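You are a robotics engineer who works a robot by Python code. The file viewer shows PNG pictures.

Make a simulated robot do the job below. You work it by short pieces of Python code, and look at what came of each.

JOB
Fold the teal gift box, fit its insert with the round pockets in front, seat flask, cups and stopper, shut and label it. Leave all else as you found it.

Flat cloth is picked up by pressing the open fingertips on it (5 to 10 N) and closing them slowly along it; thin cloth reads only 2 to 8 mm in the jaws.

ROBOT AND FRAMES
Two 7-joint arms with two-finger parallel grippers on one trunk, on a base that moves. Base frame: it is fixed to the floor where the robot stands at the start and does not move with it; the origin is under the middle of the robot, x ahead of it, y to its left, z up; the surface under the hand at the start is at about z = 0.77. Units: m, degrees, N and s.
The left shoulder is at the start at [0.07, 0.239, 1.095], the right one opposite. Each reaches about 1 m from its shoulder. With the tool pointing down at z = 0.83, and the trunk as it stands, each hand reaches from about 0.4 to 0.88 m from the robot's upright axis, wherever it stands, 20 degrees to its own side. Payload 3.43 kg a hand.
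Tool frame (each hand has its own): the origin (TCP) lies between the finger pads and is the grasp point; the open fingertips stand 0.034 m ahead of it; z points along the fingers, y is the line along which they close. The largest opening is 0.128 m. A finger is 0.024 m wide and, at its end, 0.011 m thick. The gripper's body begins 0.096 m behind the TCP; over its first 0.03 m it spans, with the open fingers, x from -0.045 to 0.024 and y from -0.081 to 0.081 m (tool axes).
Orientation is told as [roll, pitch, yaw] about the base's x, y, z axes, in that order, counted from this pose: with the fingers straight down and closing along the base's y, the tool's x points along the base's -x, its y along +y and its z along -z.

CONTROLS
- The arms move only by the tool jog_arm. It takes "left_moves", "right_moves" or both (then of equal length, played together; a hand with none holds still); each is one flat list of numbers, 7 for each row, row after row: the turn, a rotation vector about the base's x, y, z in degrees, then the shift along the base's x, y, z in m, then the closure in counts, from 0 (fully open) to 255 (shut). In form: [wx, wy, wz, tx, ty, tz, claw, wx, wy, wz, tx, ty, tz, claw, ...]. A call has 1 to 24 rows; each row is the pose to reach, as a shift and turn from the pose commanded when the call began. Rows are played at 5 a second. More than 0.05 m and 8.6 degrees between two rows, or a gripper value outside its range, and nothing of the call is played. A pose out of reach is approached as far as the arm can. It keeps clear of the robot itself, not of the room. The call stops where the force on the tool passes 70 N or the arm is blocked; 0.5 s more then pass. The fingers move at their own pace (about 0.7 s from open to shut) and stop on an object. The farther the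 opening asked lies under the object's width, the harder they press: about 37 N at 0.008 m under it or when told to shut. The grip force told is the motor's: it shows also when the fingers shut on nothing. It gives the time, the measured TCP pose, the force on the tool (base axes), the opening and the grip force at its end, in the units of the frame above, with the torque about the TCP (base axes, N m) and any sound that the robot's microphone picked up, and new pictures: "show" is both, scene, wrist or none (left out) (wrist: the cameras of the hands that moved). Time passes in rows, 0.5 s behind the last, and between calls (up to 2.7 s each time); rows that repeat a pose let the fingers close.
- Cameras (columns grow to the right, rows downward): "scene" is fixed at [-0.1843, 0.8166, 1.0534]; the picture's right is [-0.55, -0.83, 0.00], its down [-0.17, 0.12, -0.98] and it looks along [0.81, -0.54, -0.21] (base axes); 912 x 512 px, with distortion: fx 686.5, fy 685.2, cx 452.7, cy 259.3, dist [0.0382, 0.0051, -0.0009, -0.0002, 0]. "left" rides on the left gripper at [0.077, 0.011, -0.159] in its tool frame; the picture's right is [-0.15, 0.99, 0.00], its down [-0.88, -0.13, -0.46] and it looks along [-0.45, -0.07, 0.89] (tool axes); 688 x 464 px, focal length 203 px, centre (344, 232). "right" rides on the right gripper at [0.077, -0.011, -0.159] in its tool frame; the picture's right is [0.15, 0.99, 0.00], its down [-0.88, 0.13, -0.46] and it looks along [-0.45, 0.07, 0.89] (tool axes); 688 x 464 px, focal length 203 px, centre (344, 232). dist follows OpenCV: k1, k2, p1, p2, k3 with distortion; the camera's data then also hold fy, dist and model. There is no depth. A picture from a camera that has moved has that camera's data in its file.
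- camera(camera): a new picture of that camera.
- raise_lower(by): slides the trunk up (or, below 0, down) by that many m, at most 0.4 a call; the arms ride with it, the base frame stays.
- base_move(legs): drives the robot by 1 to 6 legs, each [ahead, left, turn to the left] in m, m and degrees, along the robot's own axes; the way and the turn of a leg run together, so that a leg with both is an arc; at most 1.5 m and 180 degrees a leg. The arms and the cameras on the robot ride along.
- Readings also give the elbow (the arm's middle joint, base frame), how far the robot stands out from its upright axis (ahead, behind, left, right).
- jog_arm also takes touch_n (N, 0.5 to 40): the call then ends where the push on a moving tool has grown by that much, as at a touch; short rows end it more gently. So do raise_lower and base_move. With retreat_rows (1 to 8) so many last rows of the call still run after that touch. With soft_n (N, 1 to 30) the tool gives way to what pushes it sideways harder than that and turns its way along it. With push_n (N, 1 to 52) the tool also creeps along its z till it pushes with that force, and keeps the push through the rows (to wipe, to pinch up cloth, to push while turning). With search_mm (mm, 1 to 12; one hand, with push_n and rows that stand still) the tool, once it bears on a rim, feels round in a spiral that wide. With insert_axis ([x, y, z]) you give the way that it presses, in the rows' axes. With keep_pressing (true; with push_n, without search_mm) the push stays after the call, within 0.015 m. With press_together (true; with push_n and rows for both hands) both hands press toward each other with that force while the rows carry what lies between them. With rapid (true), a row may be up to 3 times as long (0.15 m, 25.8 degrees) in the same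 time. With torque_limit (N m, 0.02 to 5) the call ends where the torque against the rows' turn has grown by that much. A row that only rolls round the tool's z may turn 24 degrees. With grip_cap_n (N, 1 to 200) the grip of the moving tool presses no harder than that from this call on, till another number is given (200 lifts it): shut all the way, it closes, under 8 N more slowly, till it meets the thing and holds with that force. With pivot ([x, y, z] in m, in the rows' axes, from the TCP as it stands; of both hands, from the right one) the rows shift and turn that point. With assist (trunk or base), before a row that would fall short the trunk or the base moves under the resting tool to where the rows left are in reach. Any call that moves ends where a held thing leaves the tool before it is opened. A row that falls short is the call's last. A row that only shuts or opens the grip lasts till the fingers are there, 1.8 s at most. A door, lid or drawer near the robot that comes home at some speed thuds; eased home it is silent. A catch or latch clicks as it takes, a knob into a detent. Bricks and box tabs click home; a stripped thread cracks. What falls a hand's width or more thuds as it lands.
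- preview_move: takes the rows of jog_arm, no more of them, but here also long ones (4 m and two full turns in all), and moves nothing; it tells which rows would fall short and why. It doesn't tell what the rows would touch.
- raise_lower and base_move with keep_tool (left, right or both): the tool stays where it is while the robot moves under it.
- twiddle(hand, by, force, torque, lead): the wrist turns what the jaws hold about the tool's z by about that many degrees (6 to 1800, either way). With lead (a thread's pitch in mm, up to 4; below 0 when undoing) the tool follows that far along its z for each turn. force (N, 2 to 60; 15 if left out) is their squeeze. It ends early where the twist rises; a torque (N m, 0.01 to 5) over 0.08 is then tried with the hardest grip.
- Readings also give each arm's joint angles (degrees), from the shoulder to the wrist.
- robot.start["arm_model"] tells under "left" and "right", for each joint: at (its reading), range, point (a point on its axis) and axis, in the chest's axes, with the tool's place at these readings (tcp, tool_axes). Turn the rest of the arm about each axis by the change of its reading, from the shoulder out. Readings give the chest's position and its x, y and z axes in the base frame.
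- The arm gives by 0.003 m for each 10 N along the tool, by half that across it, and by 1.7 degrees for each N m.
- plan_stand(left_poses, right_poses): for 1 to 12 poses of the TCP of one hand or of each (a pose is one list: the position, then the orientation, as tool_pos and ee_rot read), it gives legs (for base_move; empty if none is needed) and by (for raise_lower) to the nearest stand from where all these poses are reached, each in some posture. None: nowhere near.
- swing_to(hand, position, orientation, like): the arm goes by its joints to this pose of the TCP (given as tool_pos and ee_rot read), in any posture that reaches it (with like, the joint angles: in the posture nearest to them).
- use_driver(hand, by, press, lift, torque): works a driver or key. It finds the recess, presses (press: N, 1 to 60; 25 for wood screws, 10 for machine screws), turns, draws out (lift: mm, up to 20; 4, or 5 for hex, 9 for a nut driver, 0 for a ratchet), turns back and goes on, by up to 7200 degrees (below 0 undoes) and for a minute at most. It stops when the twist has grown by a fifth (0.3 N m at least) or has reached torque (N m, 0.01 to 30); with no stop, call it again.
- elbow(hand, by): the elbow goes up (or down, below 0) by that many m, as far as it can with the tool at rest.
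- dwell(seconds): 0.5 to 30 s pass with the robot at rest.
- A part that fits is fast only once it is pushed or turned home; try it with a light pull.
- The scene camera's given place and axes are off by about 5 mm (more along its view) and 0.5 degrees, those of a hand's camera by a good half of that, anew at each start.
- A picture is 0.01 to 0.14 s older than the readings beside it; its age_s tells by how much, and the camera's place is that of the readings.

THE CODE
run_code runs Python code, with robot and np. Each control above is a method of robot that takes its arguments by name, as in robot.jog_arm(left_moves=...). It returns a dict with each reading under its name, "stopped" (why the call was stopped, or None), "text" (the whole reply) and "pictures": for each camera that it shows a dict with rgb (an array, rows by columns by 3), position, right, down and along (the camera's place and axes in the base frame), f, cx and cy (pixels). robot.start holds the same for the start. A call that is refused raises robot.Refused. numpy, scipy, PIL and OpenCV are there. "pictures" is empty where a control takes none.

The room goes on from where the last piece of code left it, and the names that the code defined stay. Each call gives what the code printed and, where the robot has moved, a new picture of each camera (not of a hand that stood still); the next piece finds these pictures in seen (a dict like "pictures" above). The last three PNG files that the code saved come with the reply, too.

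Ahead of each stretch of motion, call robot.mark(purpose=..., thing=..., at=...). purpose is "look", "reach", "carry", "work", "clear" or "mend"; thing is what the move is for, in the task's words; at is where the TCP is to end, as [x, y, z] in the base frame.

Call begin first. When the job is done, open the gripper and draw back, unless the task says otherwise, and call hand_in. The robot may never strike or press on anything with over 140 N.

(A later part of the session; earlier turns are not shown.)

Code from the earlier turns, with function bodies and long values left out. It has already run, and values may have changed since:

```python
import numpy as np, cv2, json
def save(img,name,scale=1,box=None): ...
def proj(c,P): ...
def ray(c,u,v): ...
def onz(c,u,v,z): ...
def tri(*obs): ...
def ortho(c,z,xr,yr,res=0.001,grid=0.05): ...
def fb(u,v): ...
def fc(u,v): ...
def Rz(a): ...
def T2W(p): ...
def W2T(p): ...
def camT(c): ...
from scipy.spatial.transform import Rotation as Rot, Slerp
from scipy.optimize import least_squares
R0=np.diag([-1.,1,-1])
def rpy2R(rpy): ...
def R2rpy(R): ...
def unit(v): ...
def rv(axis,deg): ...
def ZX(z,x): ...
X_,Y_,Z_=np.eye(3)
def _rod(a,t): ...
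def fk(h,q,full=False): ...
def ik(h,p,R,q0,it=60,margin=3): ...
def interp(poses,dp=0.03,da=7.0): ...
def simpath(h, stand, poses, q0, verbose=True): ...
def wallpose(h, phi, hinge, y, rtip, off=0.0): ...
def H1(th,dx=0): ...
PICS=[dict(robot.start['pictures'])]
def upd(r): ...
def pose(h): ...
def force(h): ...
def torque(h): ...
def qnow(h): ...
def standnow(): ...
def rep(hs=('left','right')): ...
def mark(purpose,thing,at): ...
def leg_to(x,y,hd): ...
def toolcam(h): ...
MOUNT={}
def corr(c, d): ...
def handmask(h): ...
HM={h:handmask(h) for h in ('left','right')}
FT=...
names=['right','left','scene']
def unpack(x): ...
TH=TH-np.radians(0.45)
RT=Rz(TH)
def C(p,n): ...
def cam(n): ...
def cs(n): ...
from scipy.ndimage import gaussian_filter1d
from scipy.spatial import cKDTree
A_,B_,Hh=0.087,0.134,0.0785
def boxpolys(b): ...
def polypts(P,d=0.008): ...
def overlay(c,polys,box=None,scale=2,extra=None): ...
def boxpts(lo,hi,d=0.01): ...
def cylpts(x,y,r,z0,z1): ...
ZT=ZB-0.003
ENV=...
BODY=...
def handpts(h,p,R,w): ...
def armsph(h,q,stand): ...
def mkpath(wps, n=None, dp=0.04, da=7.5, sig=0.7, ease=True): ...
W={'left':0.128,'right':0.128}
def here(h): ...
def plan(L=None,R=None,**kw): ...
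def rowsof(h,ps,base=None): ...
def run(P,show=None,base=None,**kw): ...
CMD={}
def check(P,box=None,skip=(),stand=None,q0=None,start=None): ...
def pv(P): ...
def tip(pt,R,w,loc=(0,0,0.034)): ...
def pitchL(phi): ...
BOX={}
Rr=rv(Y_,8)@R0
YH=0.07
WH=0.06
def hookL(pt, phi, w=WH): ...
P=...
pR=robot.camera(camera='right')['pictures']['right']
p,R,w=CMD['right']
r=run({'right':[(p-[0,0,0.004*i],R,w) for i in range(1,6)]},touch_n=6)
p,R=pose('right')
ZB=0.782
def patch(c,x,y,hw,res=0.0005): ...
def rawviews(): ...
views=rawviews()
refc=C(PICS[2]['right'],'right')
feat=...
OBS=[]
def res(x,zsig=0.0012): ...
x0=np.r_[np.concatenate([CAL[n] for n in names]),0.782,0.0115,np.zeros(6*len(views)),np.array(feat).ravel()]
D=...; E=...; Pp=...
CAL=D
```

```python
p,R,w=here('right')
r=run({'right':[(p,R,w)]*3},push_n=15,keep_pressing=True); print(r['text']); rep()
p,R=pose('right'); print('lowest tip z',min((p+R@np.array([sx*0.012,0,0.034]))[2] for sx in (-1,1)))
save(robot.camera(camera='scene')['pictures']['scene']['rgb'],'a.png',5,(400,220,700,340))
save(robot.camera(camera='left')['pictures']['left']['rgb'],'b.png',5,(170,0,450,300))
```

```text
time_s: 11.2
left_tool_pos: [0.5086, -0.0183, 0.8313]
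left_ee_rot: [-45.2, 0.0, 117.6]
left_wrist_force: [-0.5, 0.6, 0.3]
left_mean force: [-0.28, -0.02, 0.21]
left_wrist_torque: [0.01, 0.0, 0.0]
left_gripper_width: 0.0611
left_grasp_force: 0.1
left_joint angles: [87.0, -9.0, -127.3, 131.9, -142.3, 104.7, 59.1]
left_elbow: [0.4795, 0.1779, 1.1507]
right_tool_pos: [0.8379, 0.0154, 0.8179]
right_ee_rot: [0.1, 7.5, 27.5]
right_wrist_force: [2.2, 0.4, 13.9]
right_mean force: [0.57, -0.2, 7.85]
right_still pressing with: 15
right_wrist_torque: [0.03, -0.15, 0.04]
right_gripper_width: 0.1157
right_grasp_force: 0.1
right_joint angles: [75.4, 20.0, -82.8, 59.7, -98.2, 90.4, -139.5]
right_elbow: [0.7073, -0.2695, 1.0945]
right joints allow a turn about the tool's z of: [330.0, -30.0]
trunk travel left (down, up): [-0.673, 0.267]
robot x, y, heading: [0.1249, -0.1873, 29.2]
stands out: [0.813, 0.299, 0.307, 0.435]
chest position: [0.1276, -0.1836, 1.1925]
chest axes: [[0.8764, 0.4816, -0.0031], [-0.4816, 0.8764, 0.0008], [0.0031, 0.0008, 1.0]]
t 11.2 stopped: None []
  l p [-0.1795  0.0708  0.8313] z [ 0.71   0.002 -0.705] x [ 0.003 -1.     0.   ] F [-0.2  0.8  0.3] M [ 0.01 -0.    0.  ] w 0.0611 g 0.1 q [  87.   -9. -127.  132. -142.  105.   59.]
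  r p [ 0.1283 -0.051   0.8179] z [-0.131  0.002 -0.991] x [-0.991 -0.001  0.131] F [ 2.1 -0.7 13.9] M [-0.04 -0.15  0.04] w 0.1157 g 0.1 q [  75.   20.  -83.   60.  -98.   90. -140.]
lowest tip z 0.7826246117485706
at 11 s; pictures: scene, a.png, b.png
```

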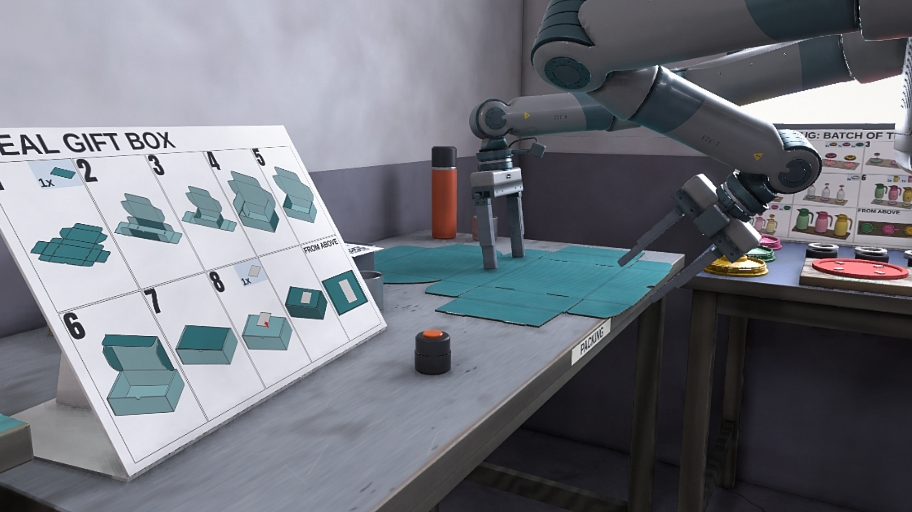

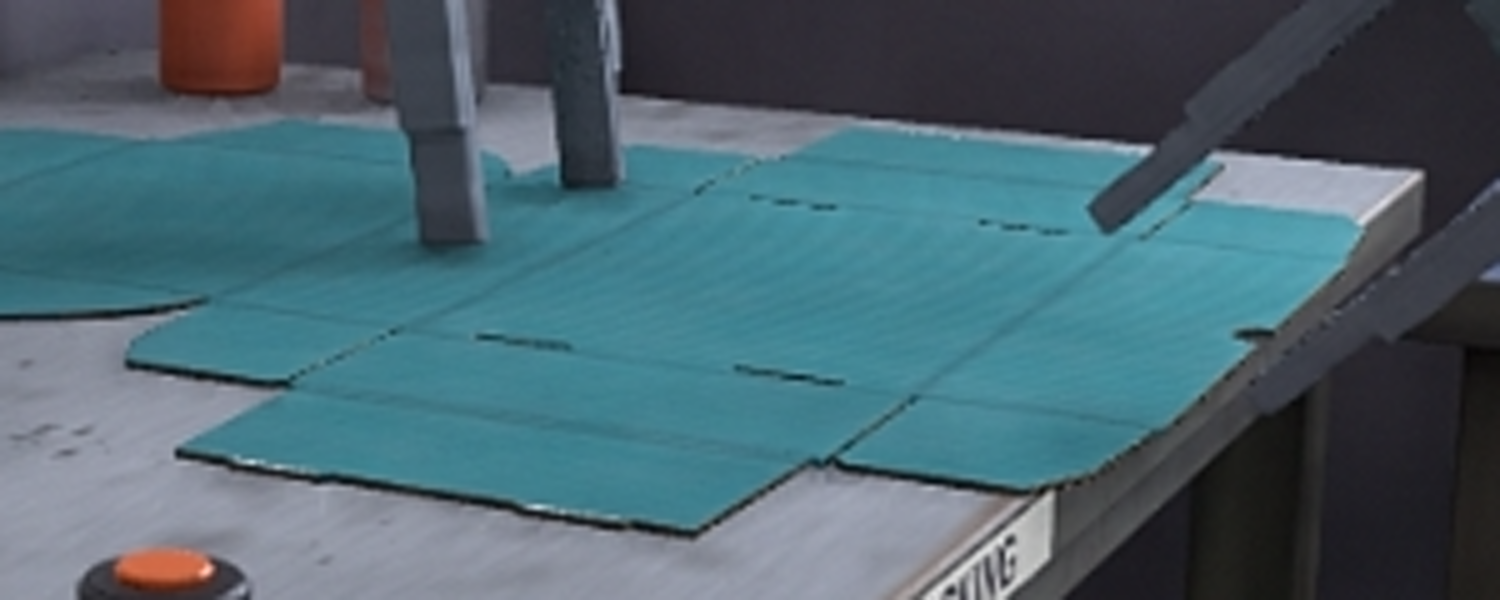

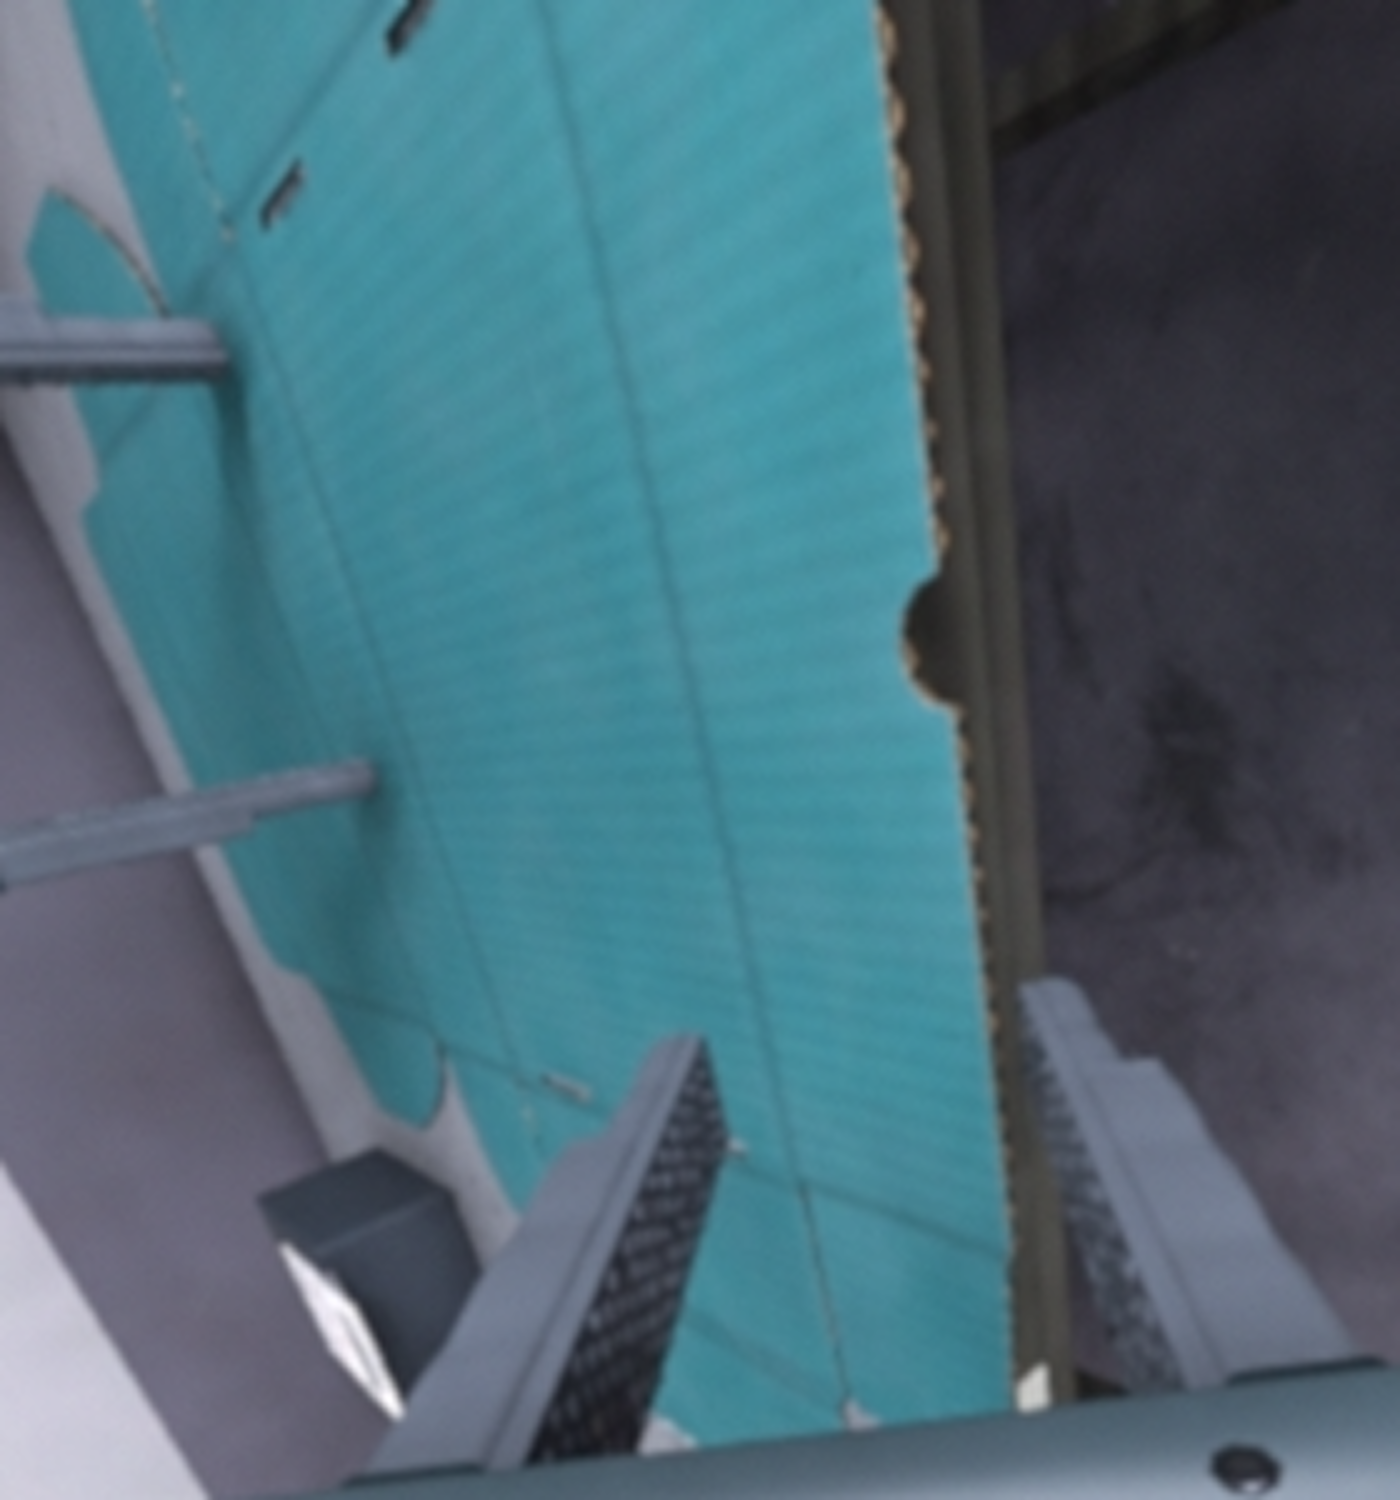

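```python
PICS.append({n:robot.camera(camera=n)['pictures'][n] for n in ('left','right')})
views2=views[:-1]+[('left',camT(PICS[-1]['left'])),('scene',camT(robot.camera(camera='scene')['pictures']['scene']))]
iL,iS=len(views2)-2,len(views2)-1
fl=lambda u,v:np.array([u/5+170-0.4,v/5-0.4]); fs=lambda u,v:np.array([u/5+400-0.4,v/5+220-0.4])
MAN=[(iL,(0.0455,-0.125),fl(282,195)),(iL,(-0.028,-0.125),fl(395,52)),(iL,(0.0455,0.125),fl(565,1087)),(iL,(-0.088,0.130),fl(802,1185)),(iL,(-0.1625,0.128),fl(1008,1252)),(iL,(0.088,-0.13),fl(232,238)),(iL,(-0.153,0),fl(905,632)),
(iS,(0.0455,0.125),fs(524,341)),(iS,(-0.0455,0.125),fs(789,375)),(iS,(0.0455,-0.125),fs(793,203)),(iS,(-0.0455,-0.125),fs(1022,227)),(iS,(-0.088,0.13),fs(917,398)),(iS,(0.088,0.13),fs(398,329)),(iS,(-0.088,-0.13),fs(1142,238)),(iS,(0.088,-0.13),fs(697,193)),(iS,(0.08,0.2905),fs(178,451)),(iS,(-0.08,0.2905),fs(697,527)),(iS,(0.08,-0.2905),fs(845,128)),(iS,(-0.08,-0.2905),fs(1223,165))]
pR_,RR_=pose('right'); pL_,RL_=pose('left')
TIPS=[(pR_+RR_@[-0.012,0.058+0.011,0.034],fs(420,242)),(pR_+RR_@[0.012,0.058,0.034],fs(488,241))]
nv=len(views2)
def unpack2(x): return {n:x[7*k:7*k+7] for k,n in enumerate(names)},x[21:28],x[28:28+6*nv].reshape(-1,6),x[28+6*nv:].reshape(-1,2)
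def res2(x):
    D,(z,hw,gap,bx,by,bw,s),E,Pp=unpack2(x); cs_=[corr(corr(c,E[i]),D[n]) for i,(n,c) in enumerate(views2)]
    bp=lambda q:Rz(bw)@np.array([q[0]*s,q[1]*s,0])+[bx,by,z]
    r=[(proj(cs_[i],np.r_[Pp[j],z])-uv)/0.45 for i,j,uv in OBS]
    r+=[(proj(cs_[i],bp(q))-uv)/0.8 for i,q,uv in MAN]
    r+=[(proj(cs_[iS],q)-uv)/1.0 for q,uv in TIPS]
    for j,(x_,y_) in enumerate(feat[:4]):
        uvr=proj(refc,np.array([x_,y_,ZB]))
    r+=[(Pp[j]-bp(q)[:2])/0.001 for j,q in REFQ.items()]
    t=np.array([[sx*hw,sy*gap,0.034] for sy in (-1,1) for sx in (1,-1)])
    r+=[((proj(corr(MOUNT[h],D[h]),t)-FT[h])/0.8).ravel() for h in FT]
    r+=[D[n]/np.r_[[np.radians(0.4)]*3,0.004,0.004,0.005,0.01] for n in names]
    sg=np.r_[[np.radians(0.1)]*3,[0.001]*3]; r+=[(E[:-1]/sg).ravel(),E[-1]/sg*20,[(z-0.782)/0.0006,(hw-0.0115)/0.001,(gap-0.064)/0.001],((Pp-np.array(feat))/0.05).ravel()]
    return np.concatenate(r)
# where the reference patches' centres lie on the blank: measured against the slot centres of the reference view
def slotc(c,x,y):
    im=ortho(c,ZB,(x-0.03,x+0.03),(y-0.012,y+0.012),0.0003,0).astype(float); g=np.clip(np.median(im[...,1]-im[...,0])-(im[...,1]-im[...,0])-20,0,None)
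    i,j=np.indices(g.shape); return np.array([x+0.03-0.0003*(g*i).sum()/g.sum(),y+0.012-0.0003*(g*j).sum()/g.sum()])
REFQ={j:np.array([np.sign(x)*0.0455,np.sign(y)*0.125])+np.array([x,y])-slotc(refc,x,y) for j,(x,y) in enumerate(feat[:4])}
print(REFQ)
x0=np.r_[np.concatenate([CAL[n] for n in names]),0.782,0.0115,0.064,0,0,0,1,np.zeros(6*nv),np.array(feat).ravel()]
sol=least_squares(res2,x0,loss='soft_l1',x_scale=1e-3)
CAL,g,E,Pp=unpack2(sol.x); print(g,np.degrees(g[5]),sol.cost)
for n in names: print(n,np.degrees(CAL[n][:3]),CAL[n][3:])
print(sol.fun[2*len(OBS):2*len(OBS)+2*len(MAN)+4].reshape(-1,2).T.round(1)); print(np.c_[np.degrees(E[:,:3]),E[:,3:]*1000].round(2))
save(ortho(C(PICS[-1]['right'],'right'),ZB,(-0.1,0.25),(-0.32,0.32),0.0004,0.02),'a.png')
save(ortho(C(PICS[2]['right'],'right'),ZB,(-0.19,0.25),(-0.32,0.32),0.0004,0.02),'b.png')
save(ortho(C(PICS[-1]['left'],'left'),ZB,(-0.19,0.25),(-0.32,0.32),0.0004,0.02),'c.png')
```

```text
{0: array([-0.0465, -0.1238]), 1: array([-0.0449,  0.1272]), 2: array([ 0.0478, -0.1239]), 3: array([0.0469, 0.127 ])}
[ 0.7816  0.0114  0.0653 -0.0012 -0.0002  0.0051  1.0153] 0.29141505416241115 39.03379305747705
right [-0.2138 -0.1477  0.3076] [-0.0003  0.0004 -0.0069  0.0039]
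left [-0.163  -0.1324  0.2413] [ 0.001   0.0006  0.0037 -0.0045]
scene [ 0.4065  0.1228 -0.1023] [ 0.0013 -0.002  -0.0002  0.0011]
[[ 0.6 -1.   0.1  0.3  0.8 -0.   0.  -0.1  0.4 -0.5  0.2  0.2  0.3 -0.5 -1.1 -0.5  0.2  0.7 -0.1  0.2  0.9]
 [ 0.7 -0.4 -0.9 -0.5  0.4 -0.1  3.1  0.   0.1  0.4  0.4 -0.5  0.  -0.1 -0.4 -0.6  0.4  0.2 -0.5  0.9 -0.3]]
[[-0.05 -0.   -0.03  0.96  1.31  1.14]
 [ 0.01 -0.06 -0.   -1.13 -0.27  0.66]
 [-0.02  0.03  0.    0.05  1.07  0.23]
 [-0.04 -0.01 -0.01 -0.18  0.48 -0.19]
 [ 0.01 -0.02 -0.05 -0.07  0.12 -0.71]
 [ 0.01  0.01  0.03  0.46 -0.34 -0.87]
 [ 0.   -0.01  0.05 -0.31 -0.4   0.04]
 [-0.   -0.   -0.    0.    0.    0.  ]
 [ 0.01  0.01  0.06 -0.24 -0.6  -0.93]
 [-0.02  0.04 -0.    0.93  1.44  0.4 ]
 [ 0.    0.   -0.    0.   -0.   -0.  ]]
at 11 s; pictures: a.png, b.png, c.png
```

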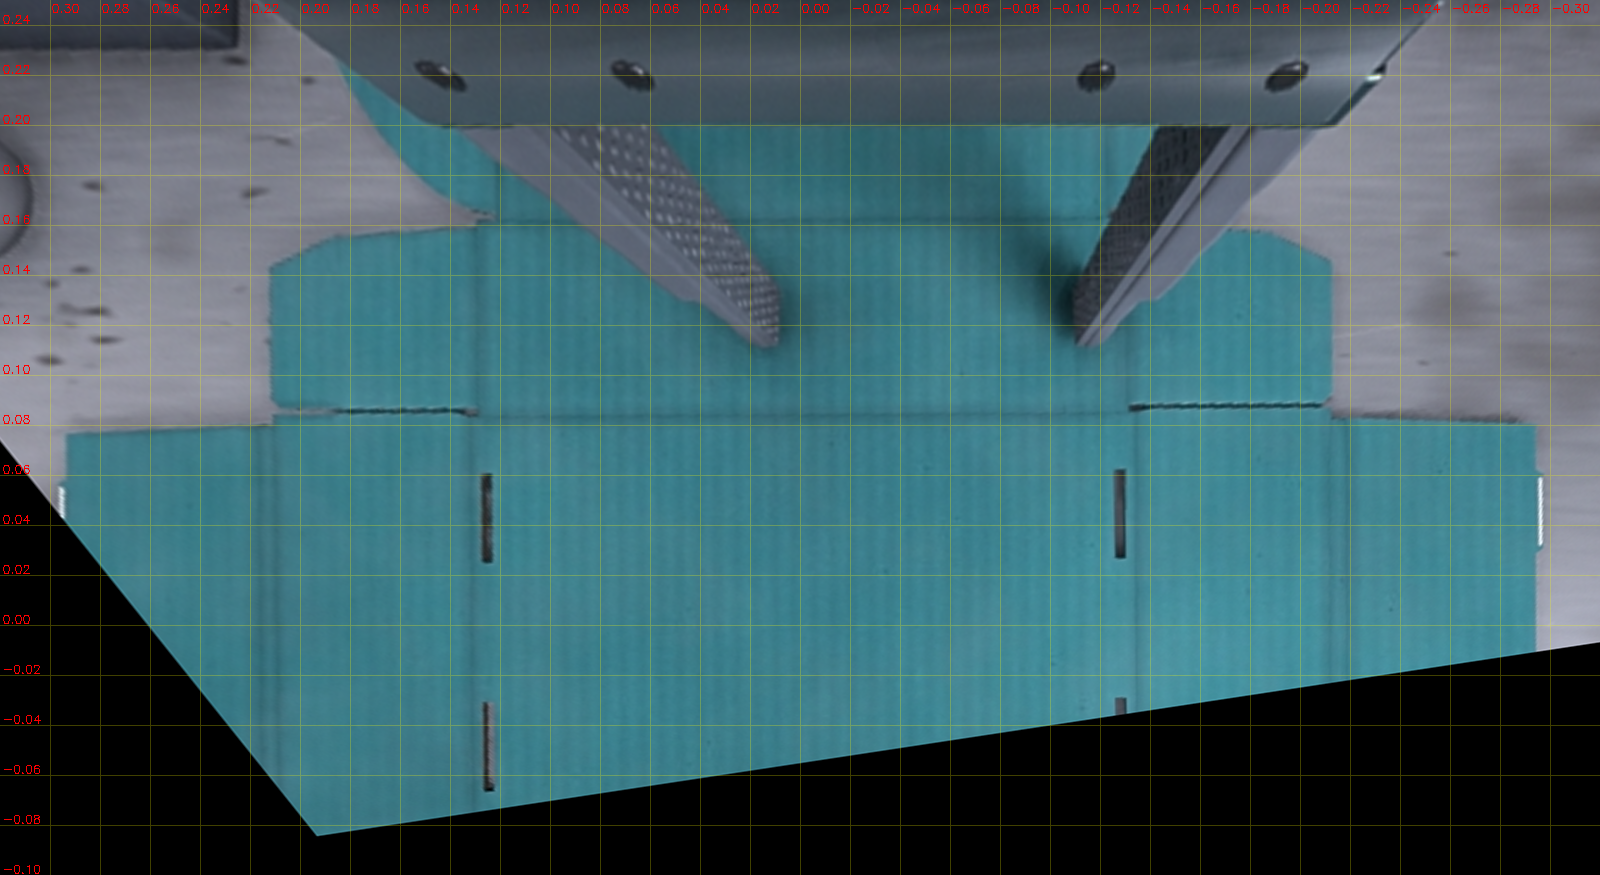

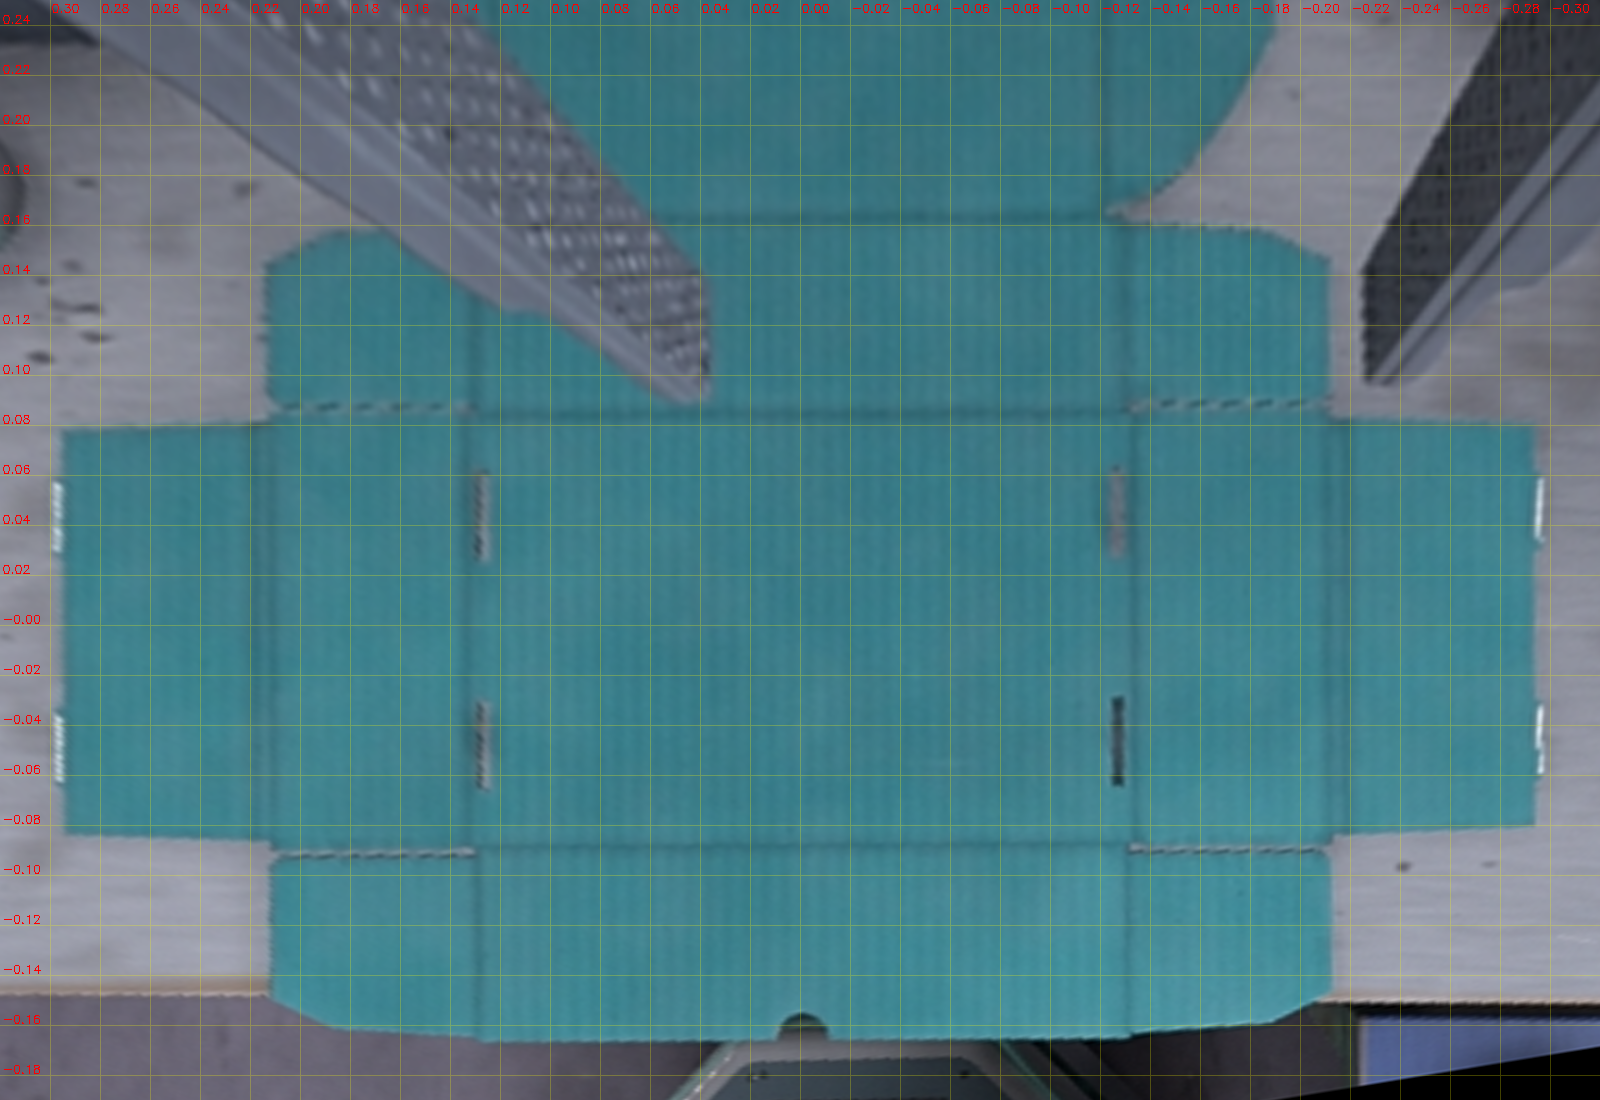

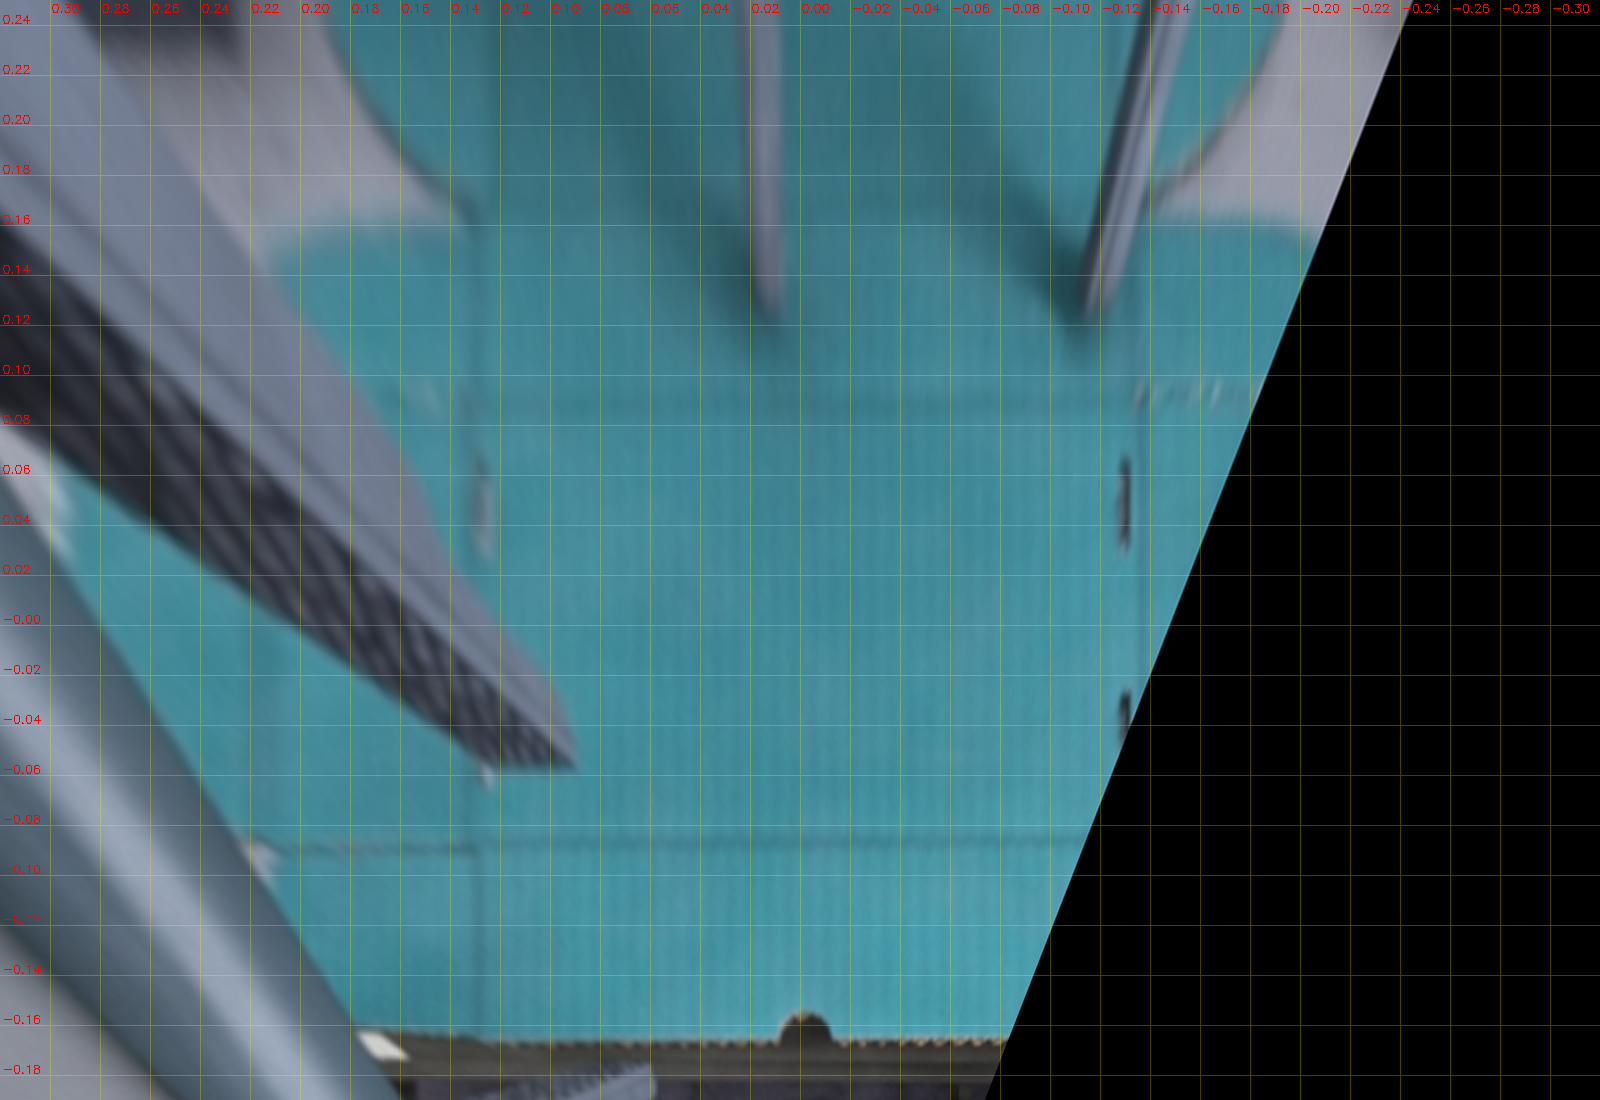

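```python
O=T2W([-0.0012,-0.0002,0]); dth=np.radians(0.29)
# carry the commanded poses into the adjusted frame
oldO=T2W([0.0012,0.0002,0]); oldRT=RT.copy(); TH+=dth; RT=Rz(TH)
p,R,w=CMD['left']; CMD['left']=(W2T(p@oldRT.T+oldO),RT.T@oldRT@R,w); CMD.pop('right')
ZB=0.7816; ZT=0.7786; ZM=0.780
for k in ENV: ENV[k]=ENV[k]+[0,0,0.006]
def here(h):
    if h in CMD: return CMD[h]
    p,R=pose(h); return (p,R,W[h])
def run(P,show=None,**kw):
    n=len(next(iter(P.values()))); k=int(np.ceil(n/24)); m=int(np.ceil(n/k))
    for i in range(0,n,m):
        a={h+'_moves':rowsof(h,P[h][i:i+m],here(h)[:2]) for h in P}
        if show and i+m>=n: a['show']=show
        r=upd(robot.jog_arm(**a,**kw))
        for h in P:
            last=P[h][i:i+m][-1]; W[h]=last[2]; CMD[h]=(np.array(last[0]),last[1],last[2])
            if r['stopped'] or any(x in kw for x in('push_n','soft_n')): CMD.pop(h)
            elif np.linalg.norm(pose(h)[0]-last[0])>0.004: print('off',h,pose(h)[0]-last[0])
        for l in r['text'].split('\n'):
            if ':' not in l or any(s in l.split(':')[0] for s in ('sound','heard','mean')): print('  >',l)
        if r['stopped']: print('STOPPED',r['stopped']); break
    return r
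def edgepose(th,phi,depth,rad=0.251,w=WH):
    e=np.array([0.087-rad*np.cos(np.radians(th)),ZT+rad*np.sin(np.radians(th))])
    return hookL(e+depth*np.array([np.cos(np.radians(phi)),-np.sin(np.radians(phi))]),phi,w)
wps=[hookL((-0.172,0.778),45),hookL((-0.1545,0.7605),45)]
P1=plan(L=wps,dp=0.012,sig=0.3)
arc=[edgepose(0,45,0.0155,0.2525),edgepose(3,45,0.0155,0.2522),edgepose(7,45,0.0155,0.2515)]+[edgepose(t,45+max(0,t-20)*0.4,np.interp(t,[20,42],[0.016,0.028])) for t in np.arange(12,46,5.5)]
P={'left':P1['left']+arc}
check(P,None); pv(P)
mark('work','teal gift box: crease the back wall by lifting the floor',P['left'][-1][0])
r=run(P); rep()
r=upd(robot.dwell(seconds=0.5)); print(np.array(r['left_mean force'])@RT,torque('left'))
save(overlay(cam('scene'),boxpolys({'th':45,'B':45}),(340,100,760,350),3.5),'a.png')
```

```text
rows 14 ik {'left': array([0.   , 0.002])} q {'left': array([ 106.,    6., -110.,  123., -118.,   82.,   31.])}
  near: l-fing-table 0.024@3
every row is in reach
t 14.5 stopped: None []
  l p [-0.0695  0.071   0.9804] z [ 0.571  0.004 -0.821] x [ 0.005 -1.    -0.002] F [-1.4  0.8 -0.2] M [0.01 0.03 0.  ] w 0.0607 g 0.8 q [ 106.    7. -108.  124. -118.   85.   31.]
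  r p [ 0.1294 -0.0515  0.8181] z [-0.131  0.001 -0.991] x [-0.991  0.006  0.131] F [ 0.  -0.8 15.2] M [-0.04 -0.1  -0.04] w 0.1157 g 0.0 q [  75.   20.  -83.   60.  -98.   90. -140.]
[-1.8882  0.1908 -0.58  ] [ 0.0009  0.0447 -0.01  ]
at 15 s; pictures: scene, left, a.png
```

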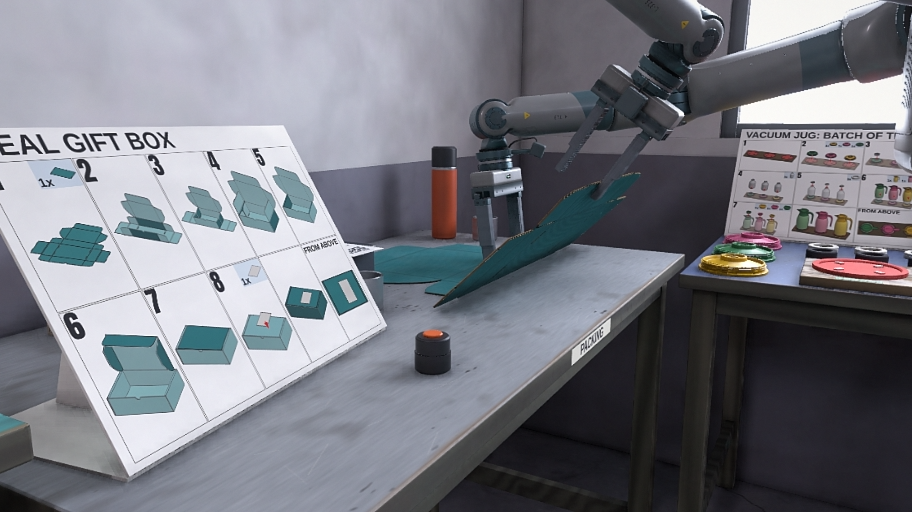

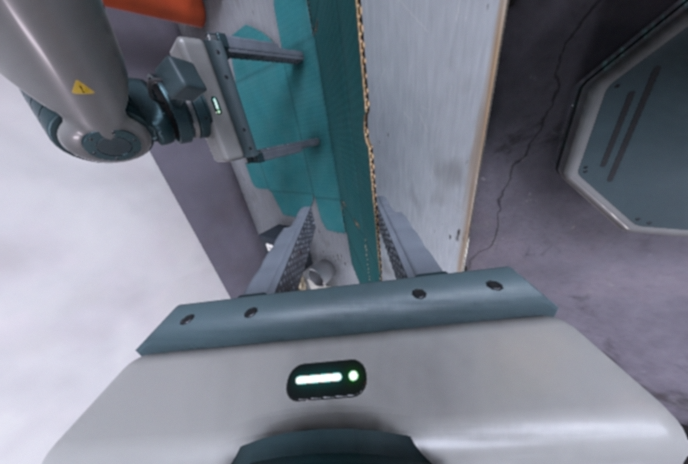

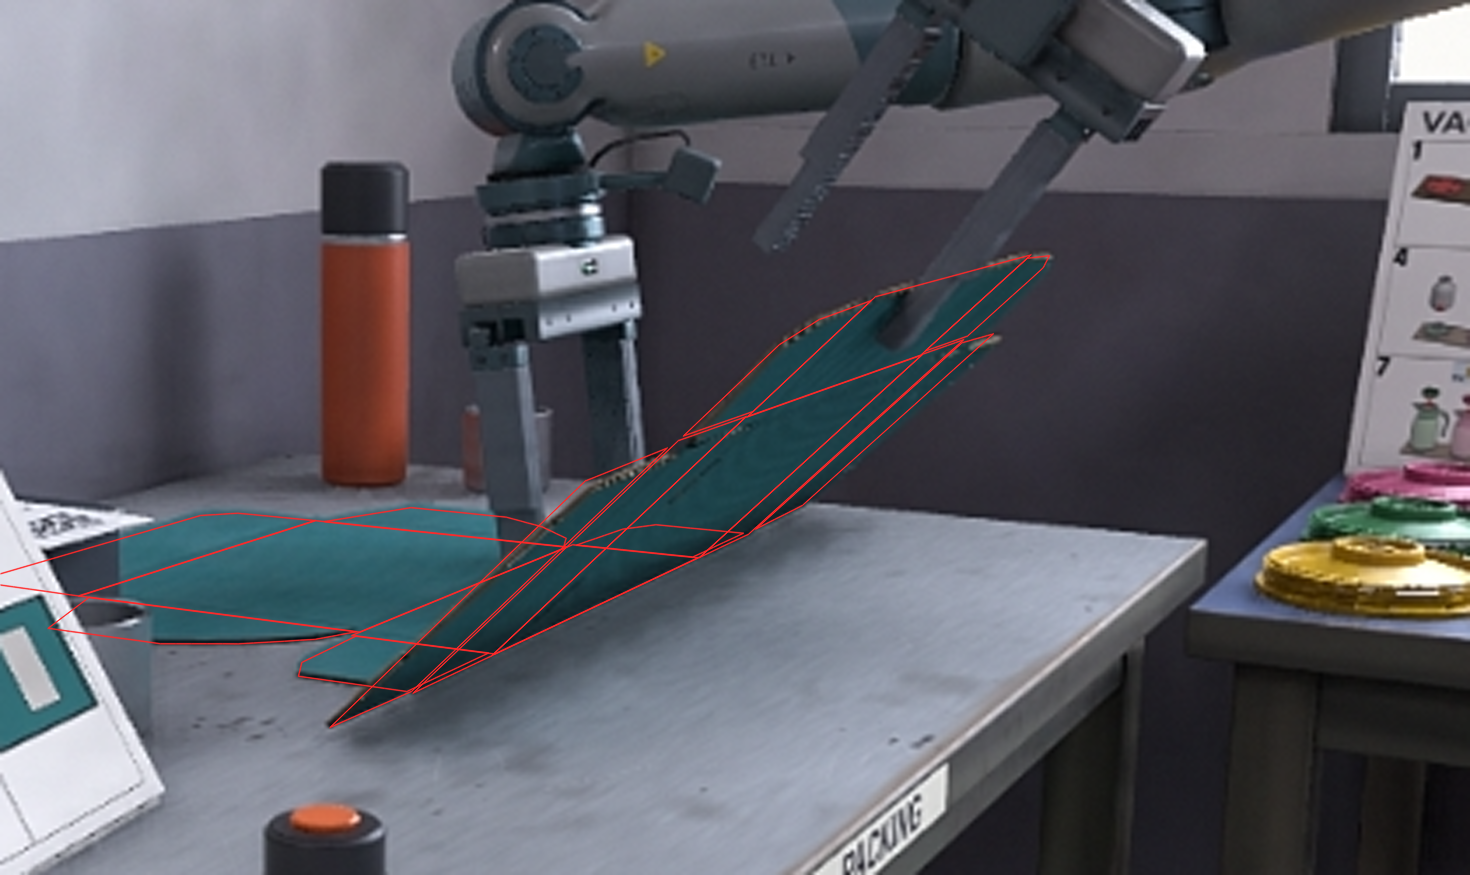

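```python
ths=[49,53,57,61,64,66]; ws=[0.06,0.05,0.035,0.02,0.008,0.003]
L=[edgepose(t,np.interp(t,[45,61,66],[55,64,69]),0.028,w=w) for t,w in zip(ths,ws)]
L[-1]=(L[-1][0],L[-1][1],0.0); L.append(L[-1])
P={'left':L}
check(P,[{'th':t,'B':t,'F':3,'z':ZM} for t in ths+[66]],skip=('table',))
mark('work','teal gift box: crease the back wall, grip the front wall',L[-1][0])
r=run(P); rep()
save(overlay(cam('scene'),boxpolys({'th':65,'B':65,'F':4,'z':ZM}),(340,60,760,350),3.5),'a.png')
save(overlay(cam('right'),boxpolys({'th':65,'B':65,'F':4,'z':ZM}),None,2),'b.png')
```

```text
rows 7 ik {'left': array([0., 0.])} q {'left': array([ 106.,   10., -103.,  107.,  -99.,   78.,    7.])}
  near: l-fing-b_F 0.003@5, r-fing-b_B 0.003@2, r-fing-table 0.004@0, r-fing-b_BR 0.012@2, r-arm-b_FR 0.022@5, r-arm-b_F 0.022@5, r-fing-b_base 0.026@0, r-fing-b_lid 0.028@4, r-fing-b_OR 0.030@0, r-fing-b_DR 0.031@4
t 16.9 stopped: None []
  l p [-0.0174  0.0692  1.0161] z [ 0.358  0.004 -0.934] x [ 0.001 -1.    -0.003] F [ 0.8 -0.9 -2.8] M [ 0.06 -0.01  0.  ] w 0.0027 g 37.2 q [ 107.   11. -103.  108.  -98.   78.    8.]
  r p [ 0.1295 -0.0514  0.8182] z [-0.131  0.001 -0.991] x [-0.991  0.006  0.131] F [-0.7 -0.7 16. ] M [-0.04 -0.07 -0.01] w 0.1157 g 0.0 q [  75.   20.  -83.   60.  -98.   90. -140.]
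at 17 s; pictures: scene, left, a.png, b.png
```

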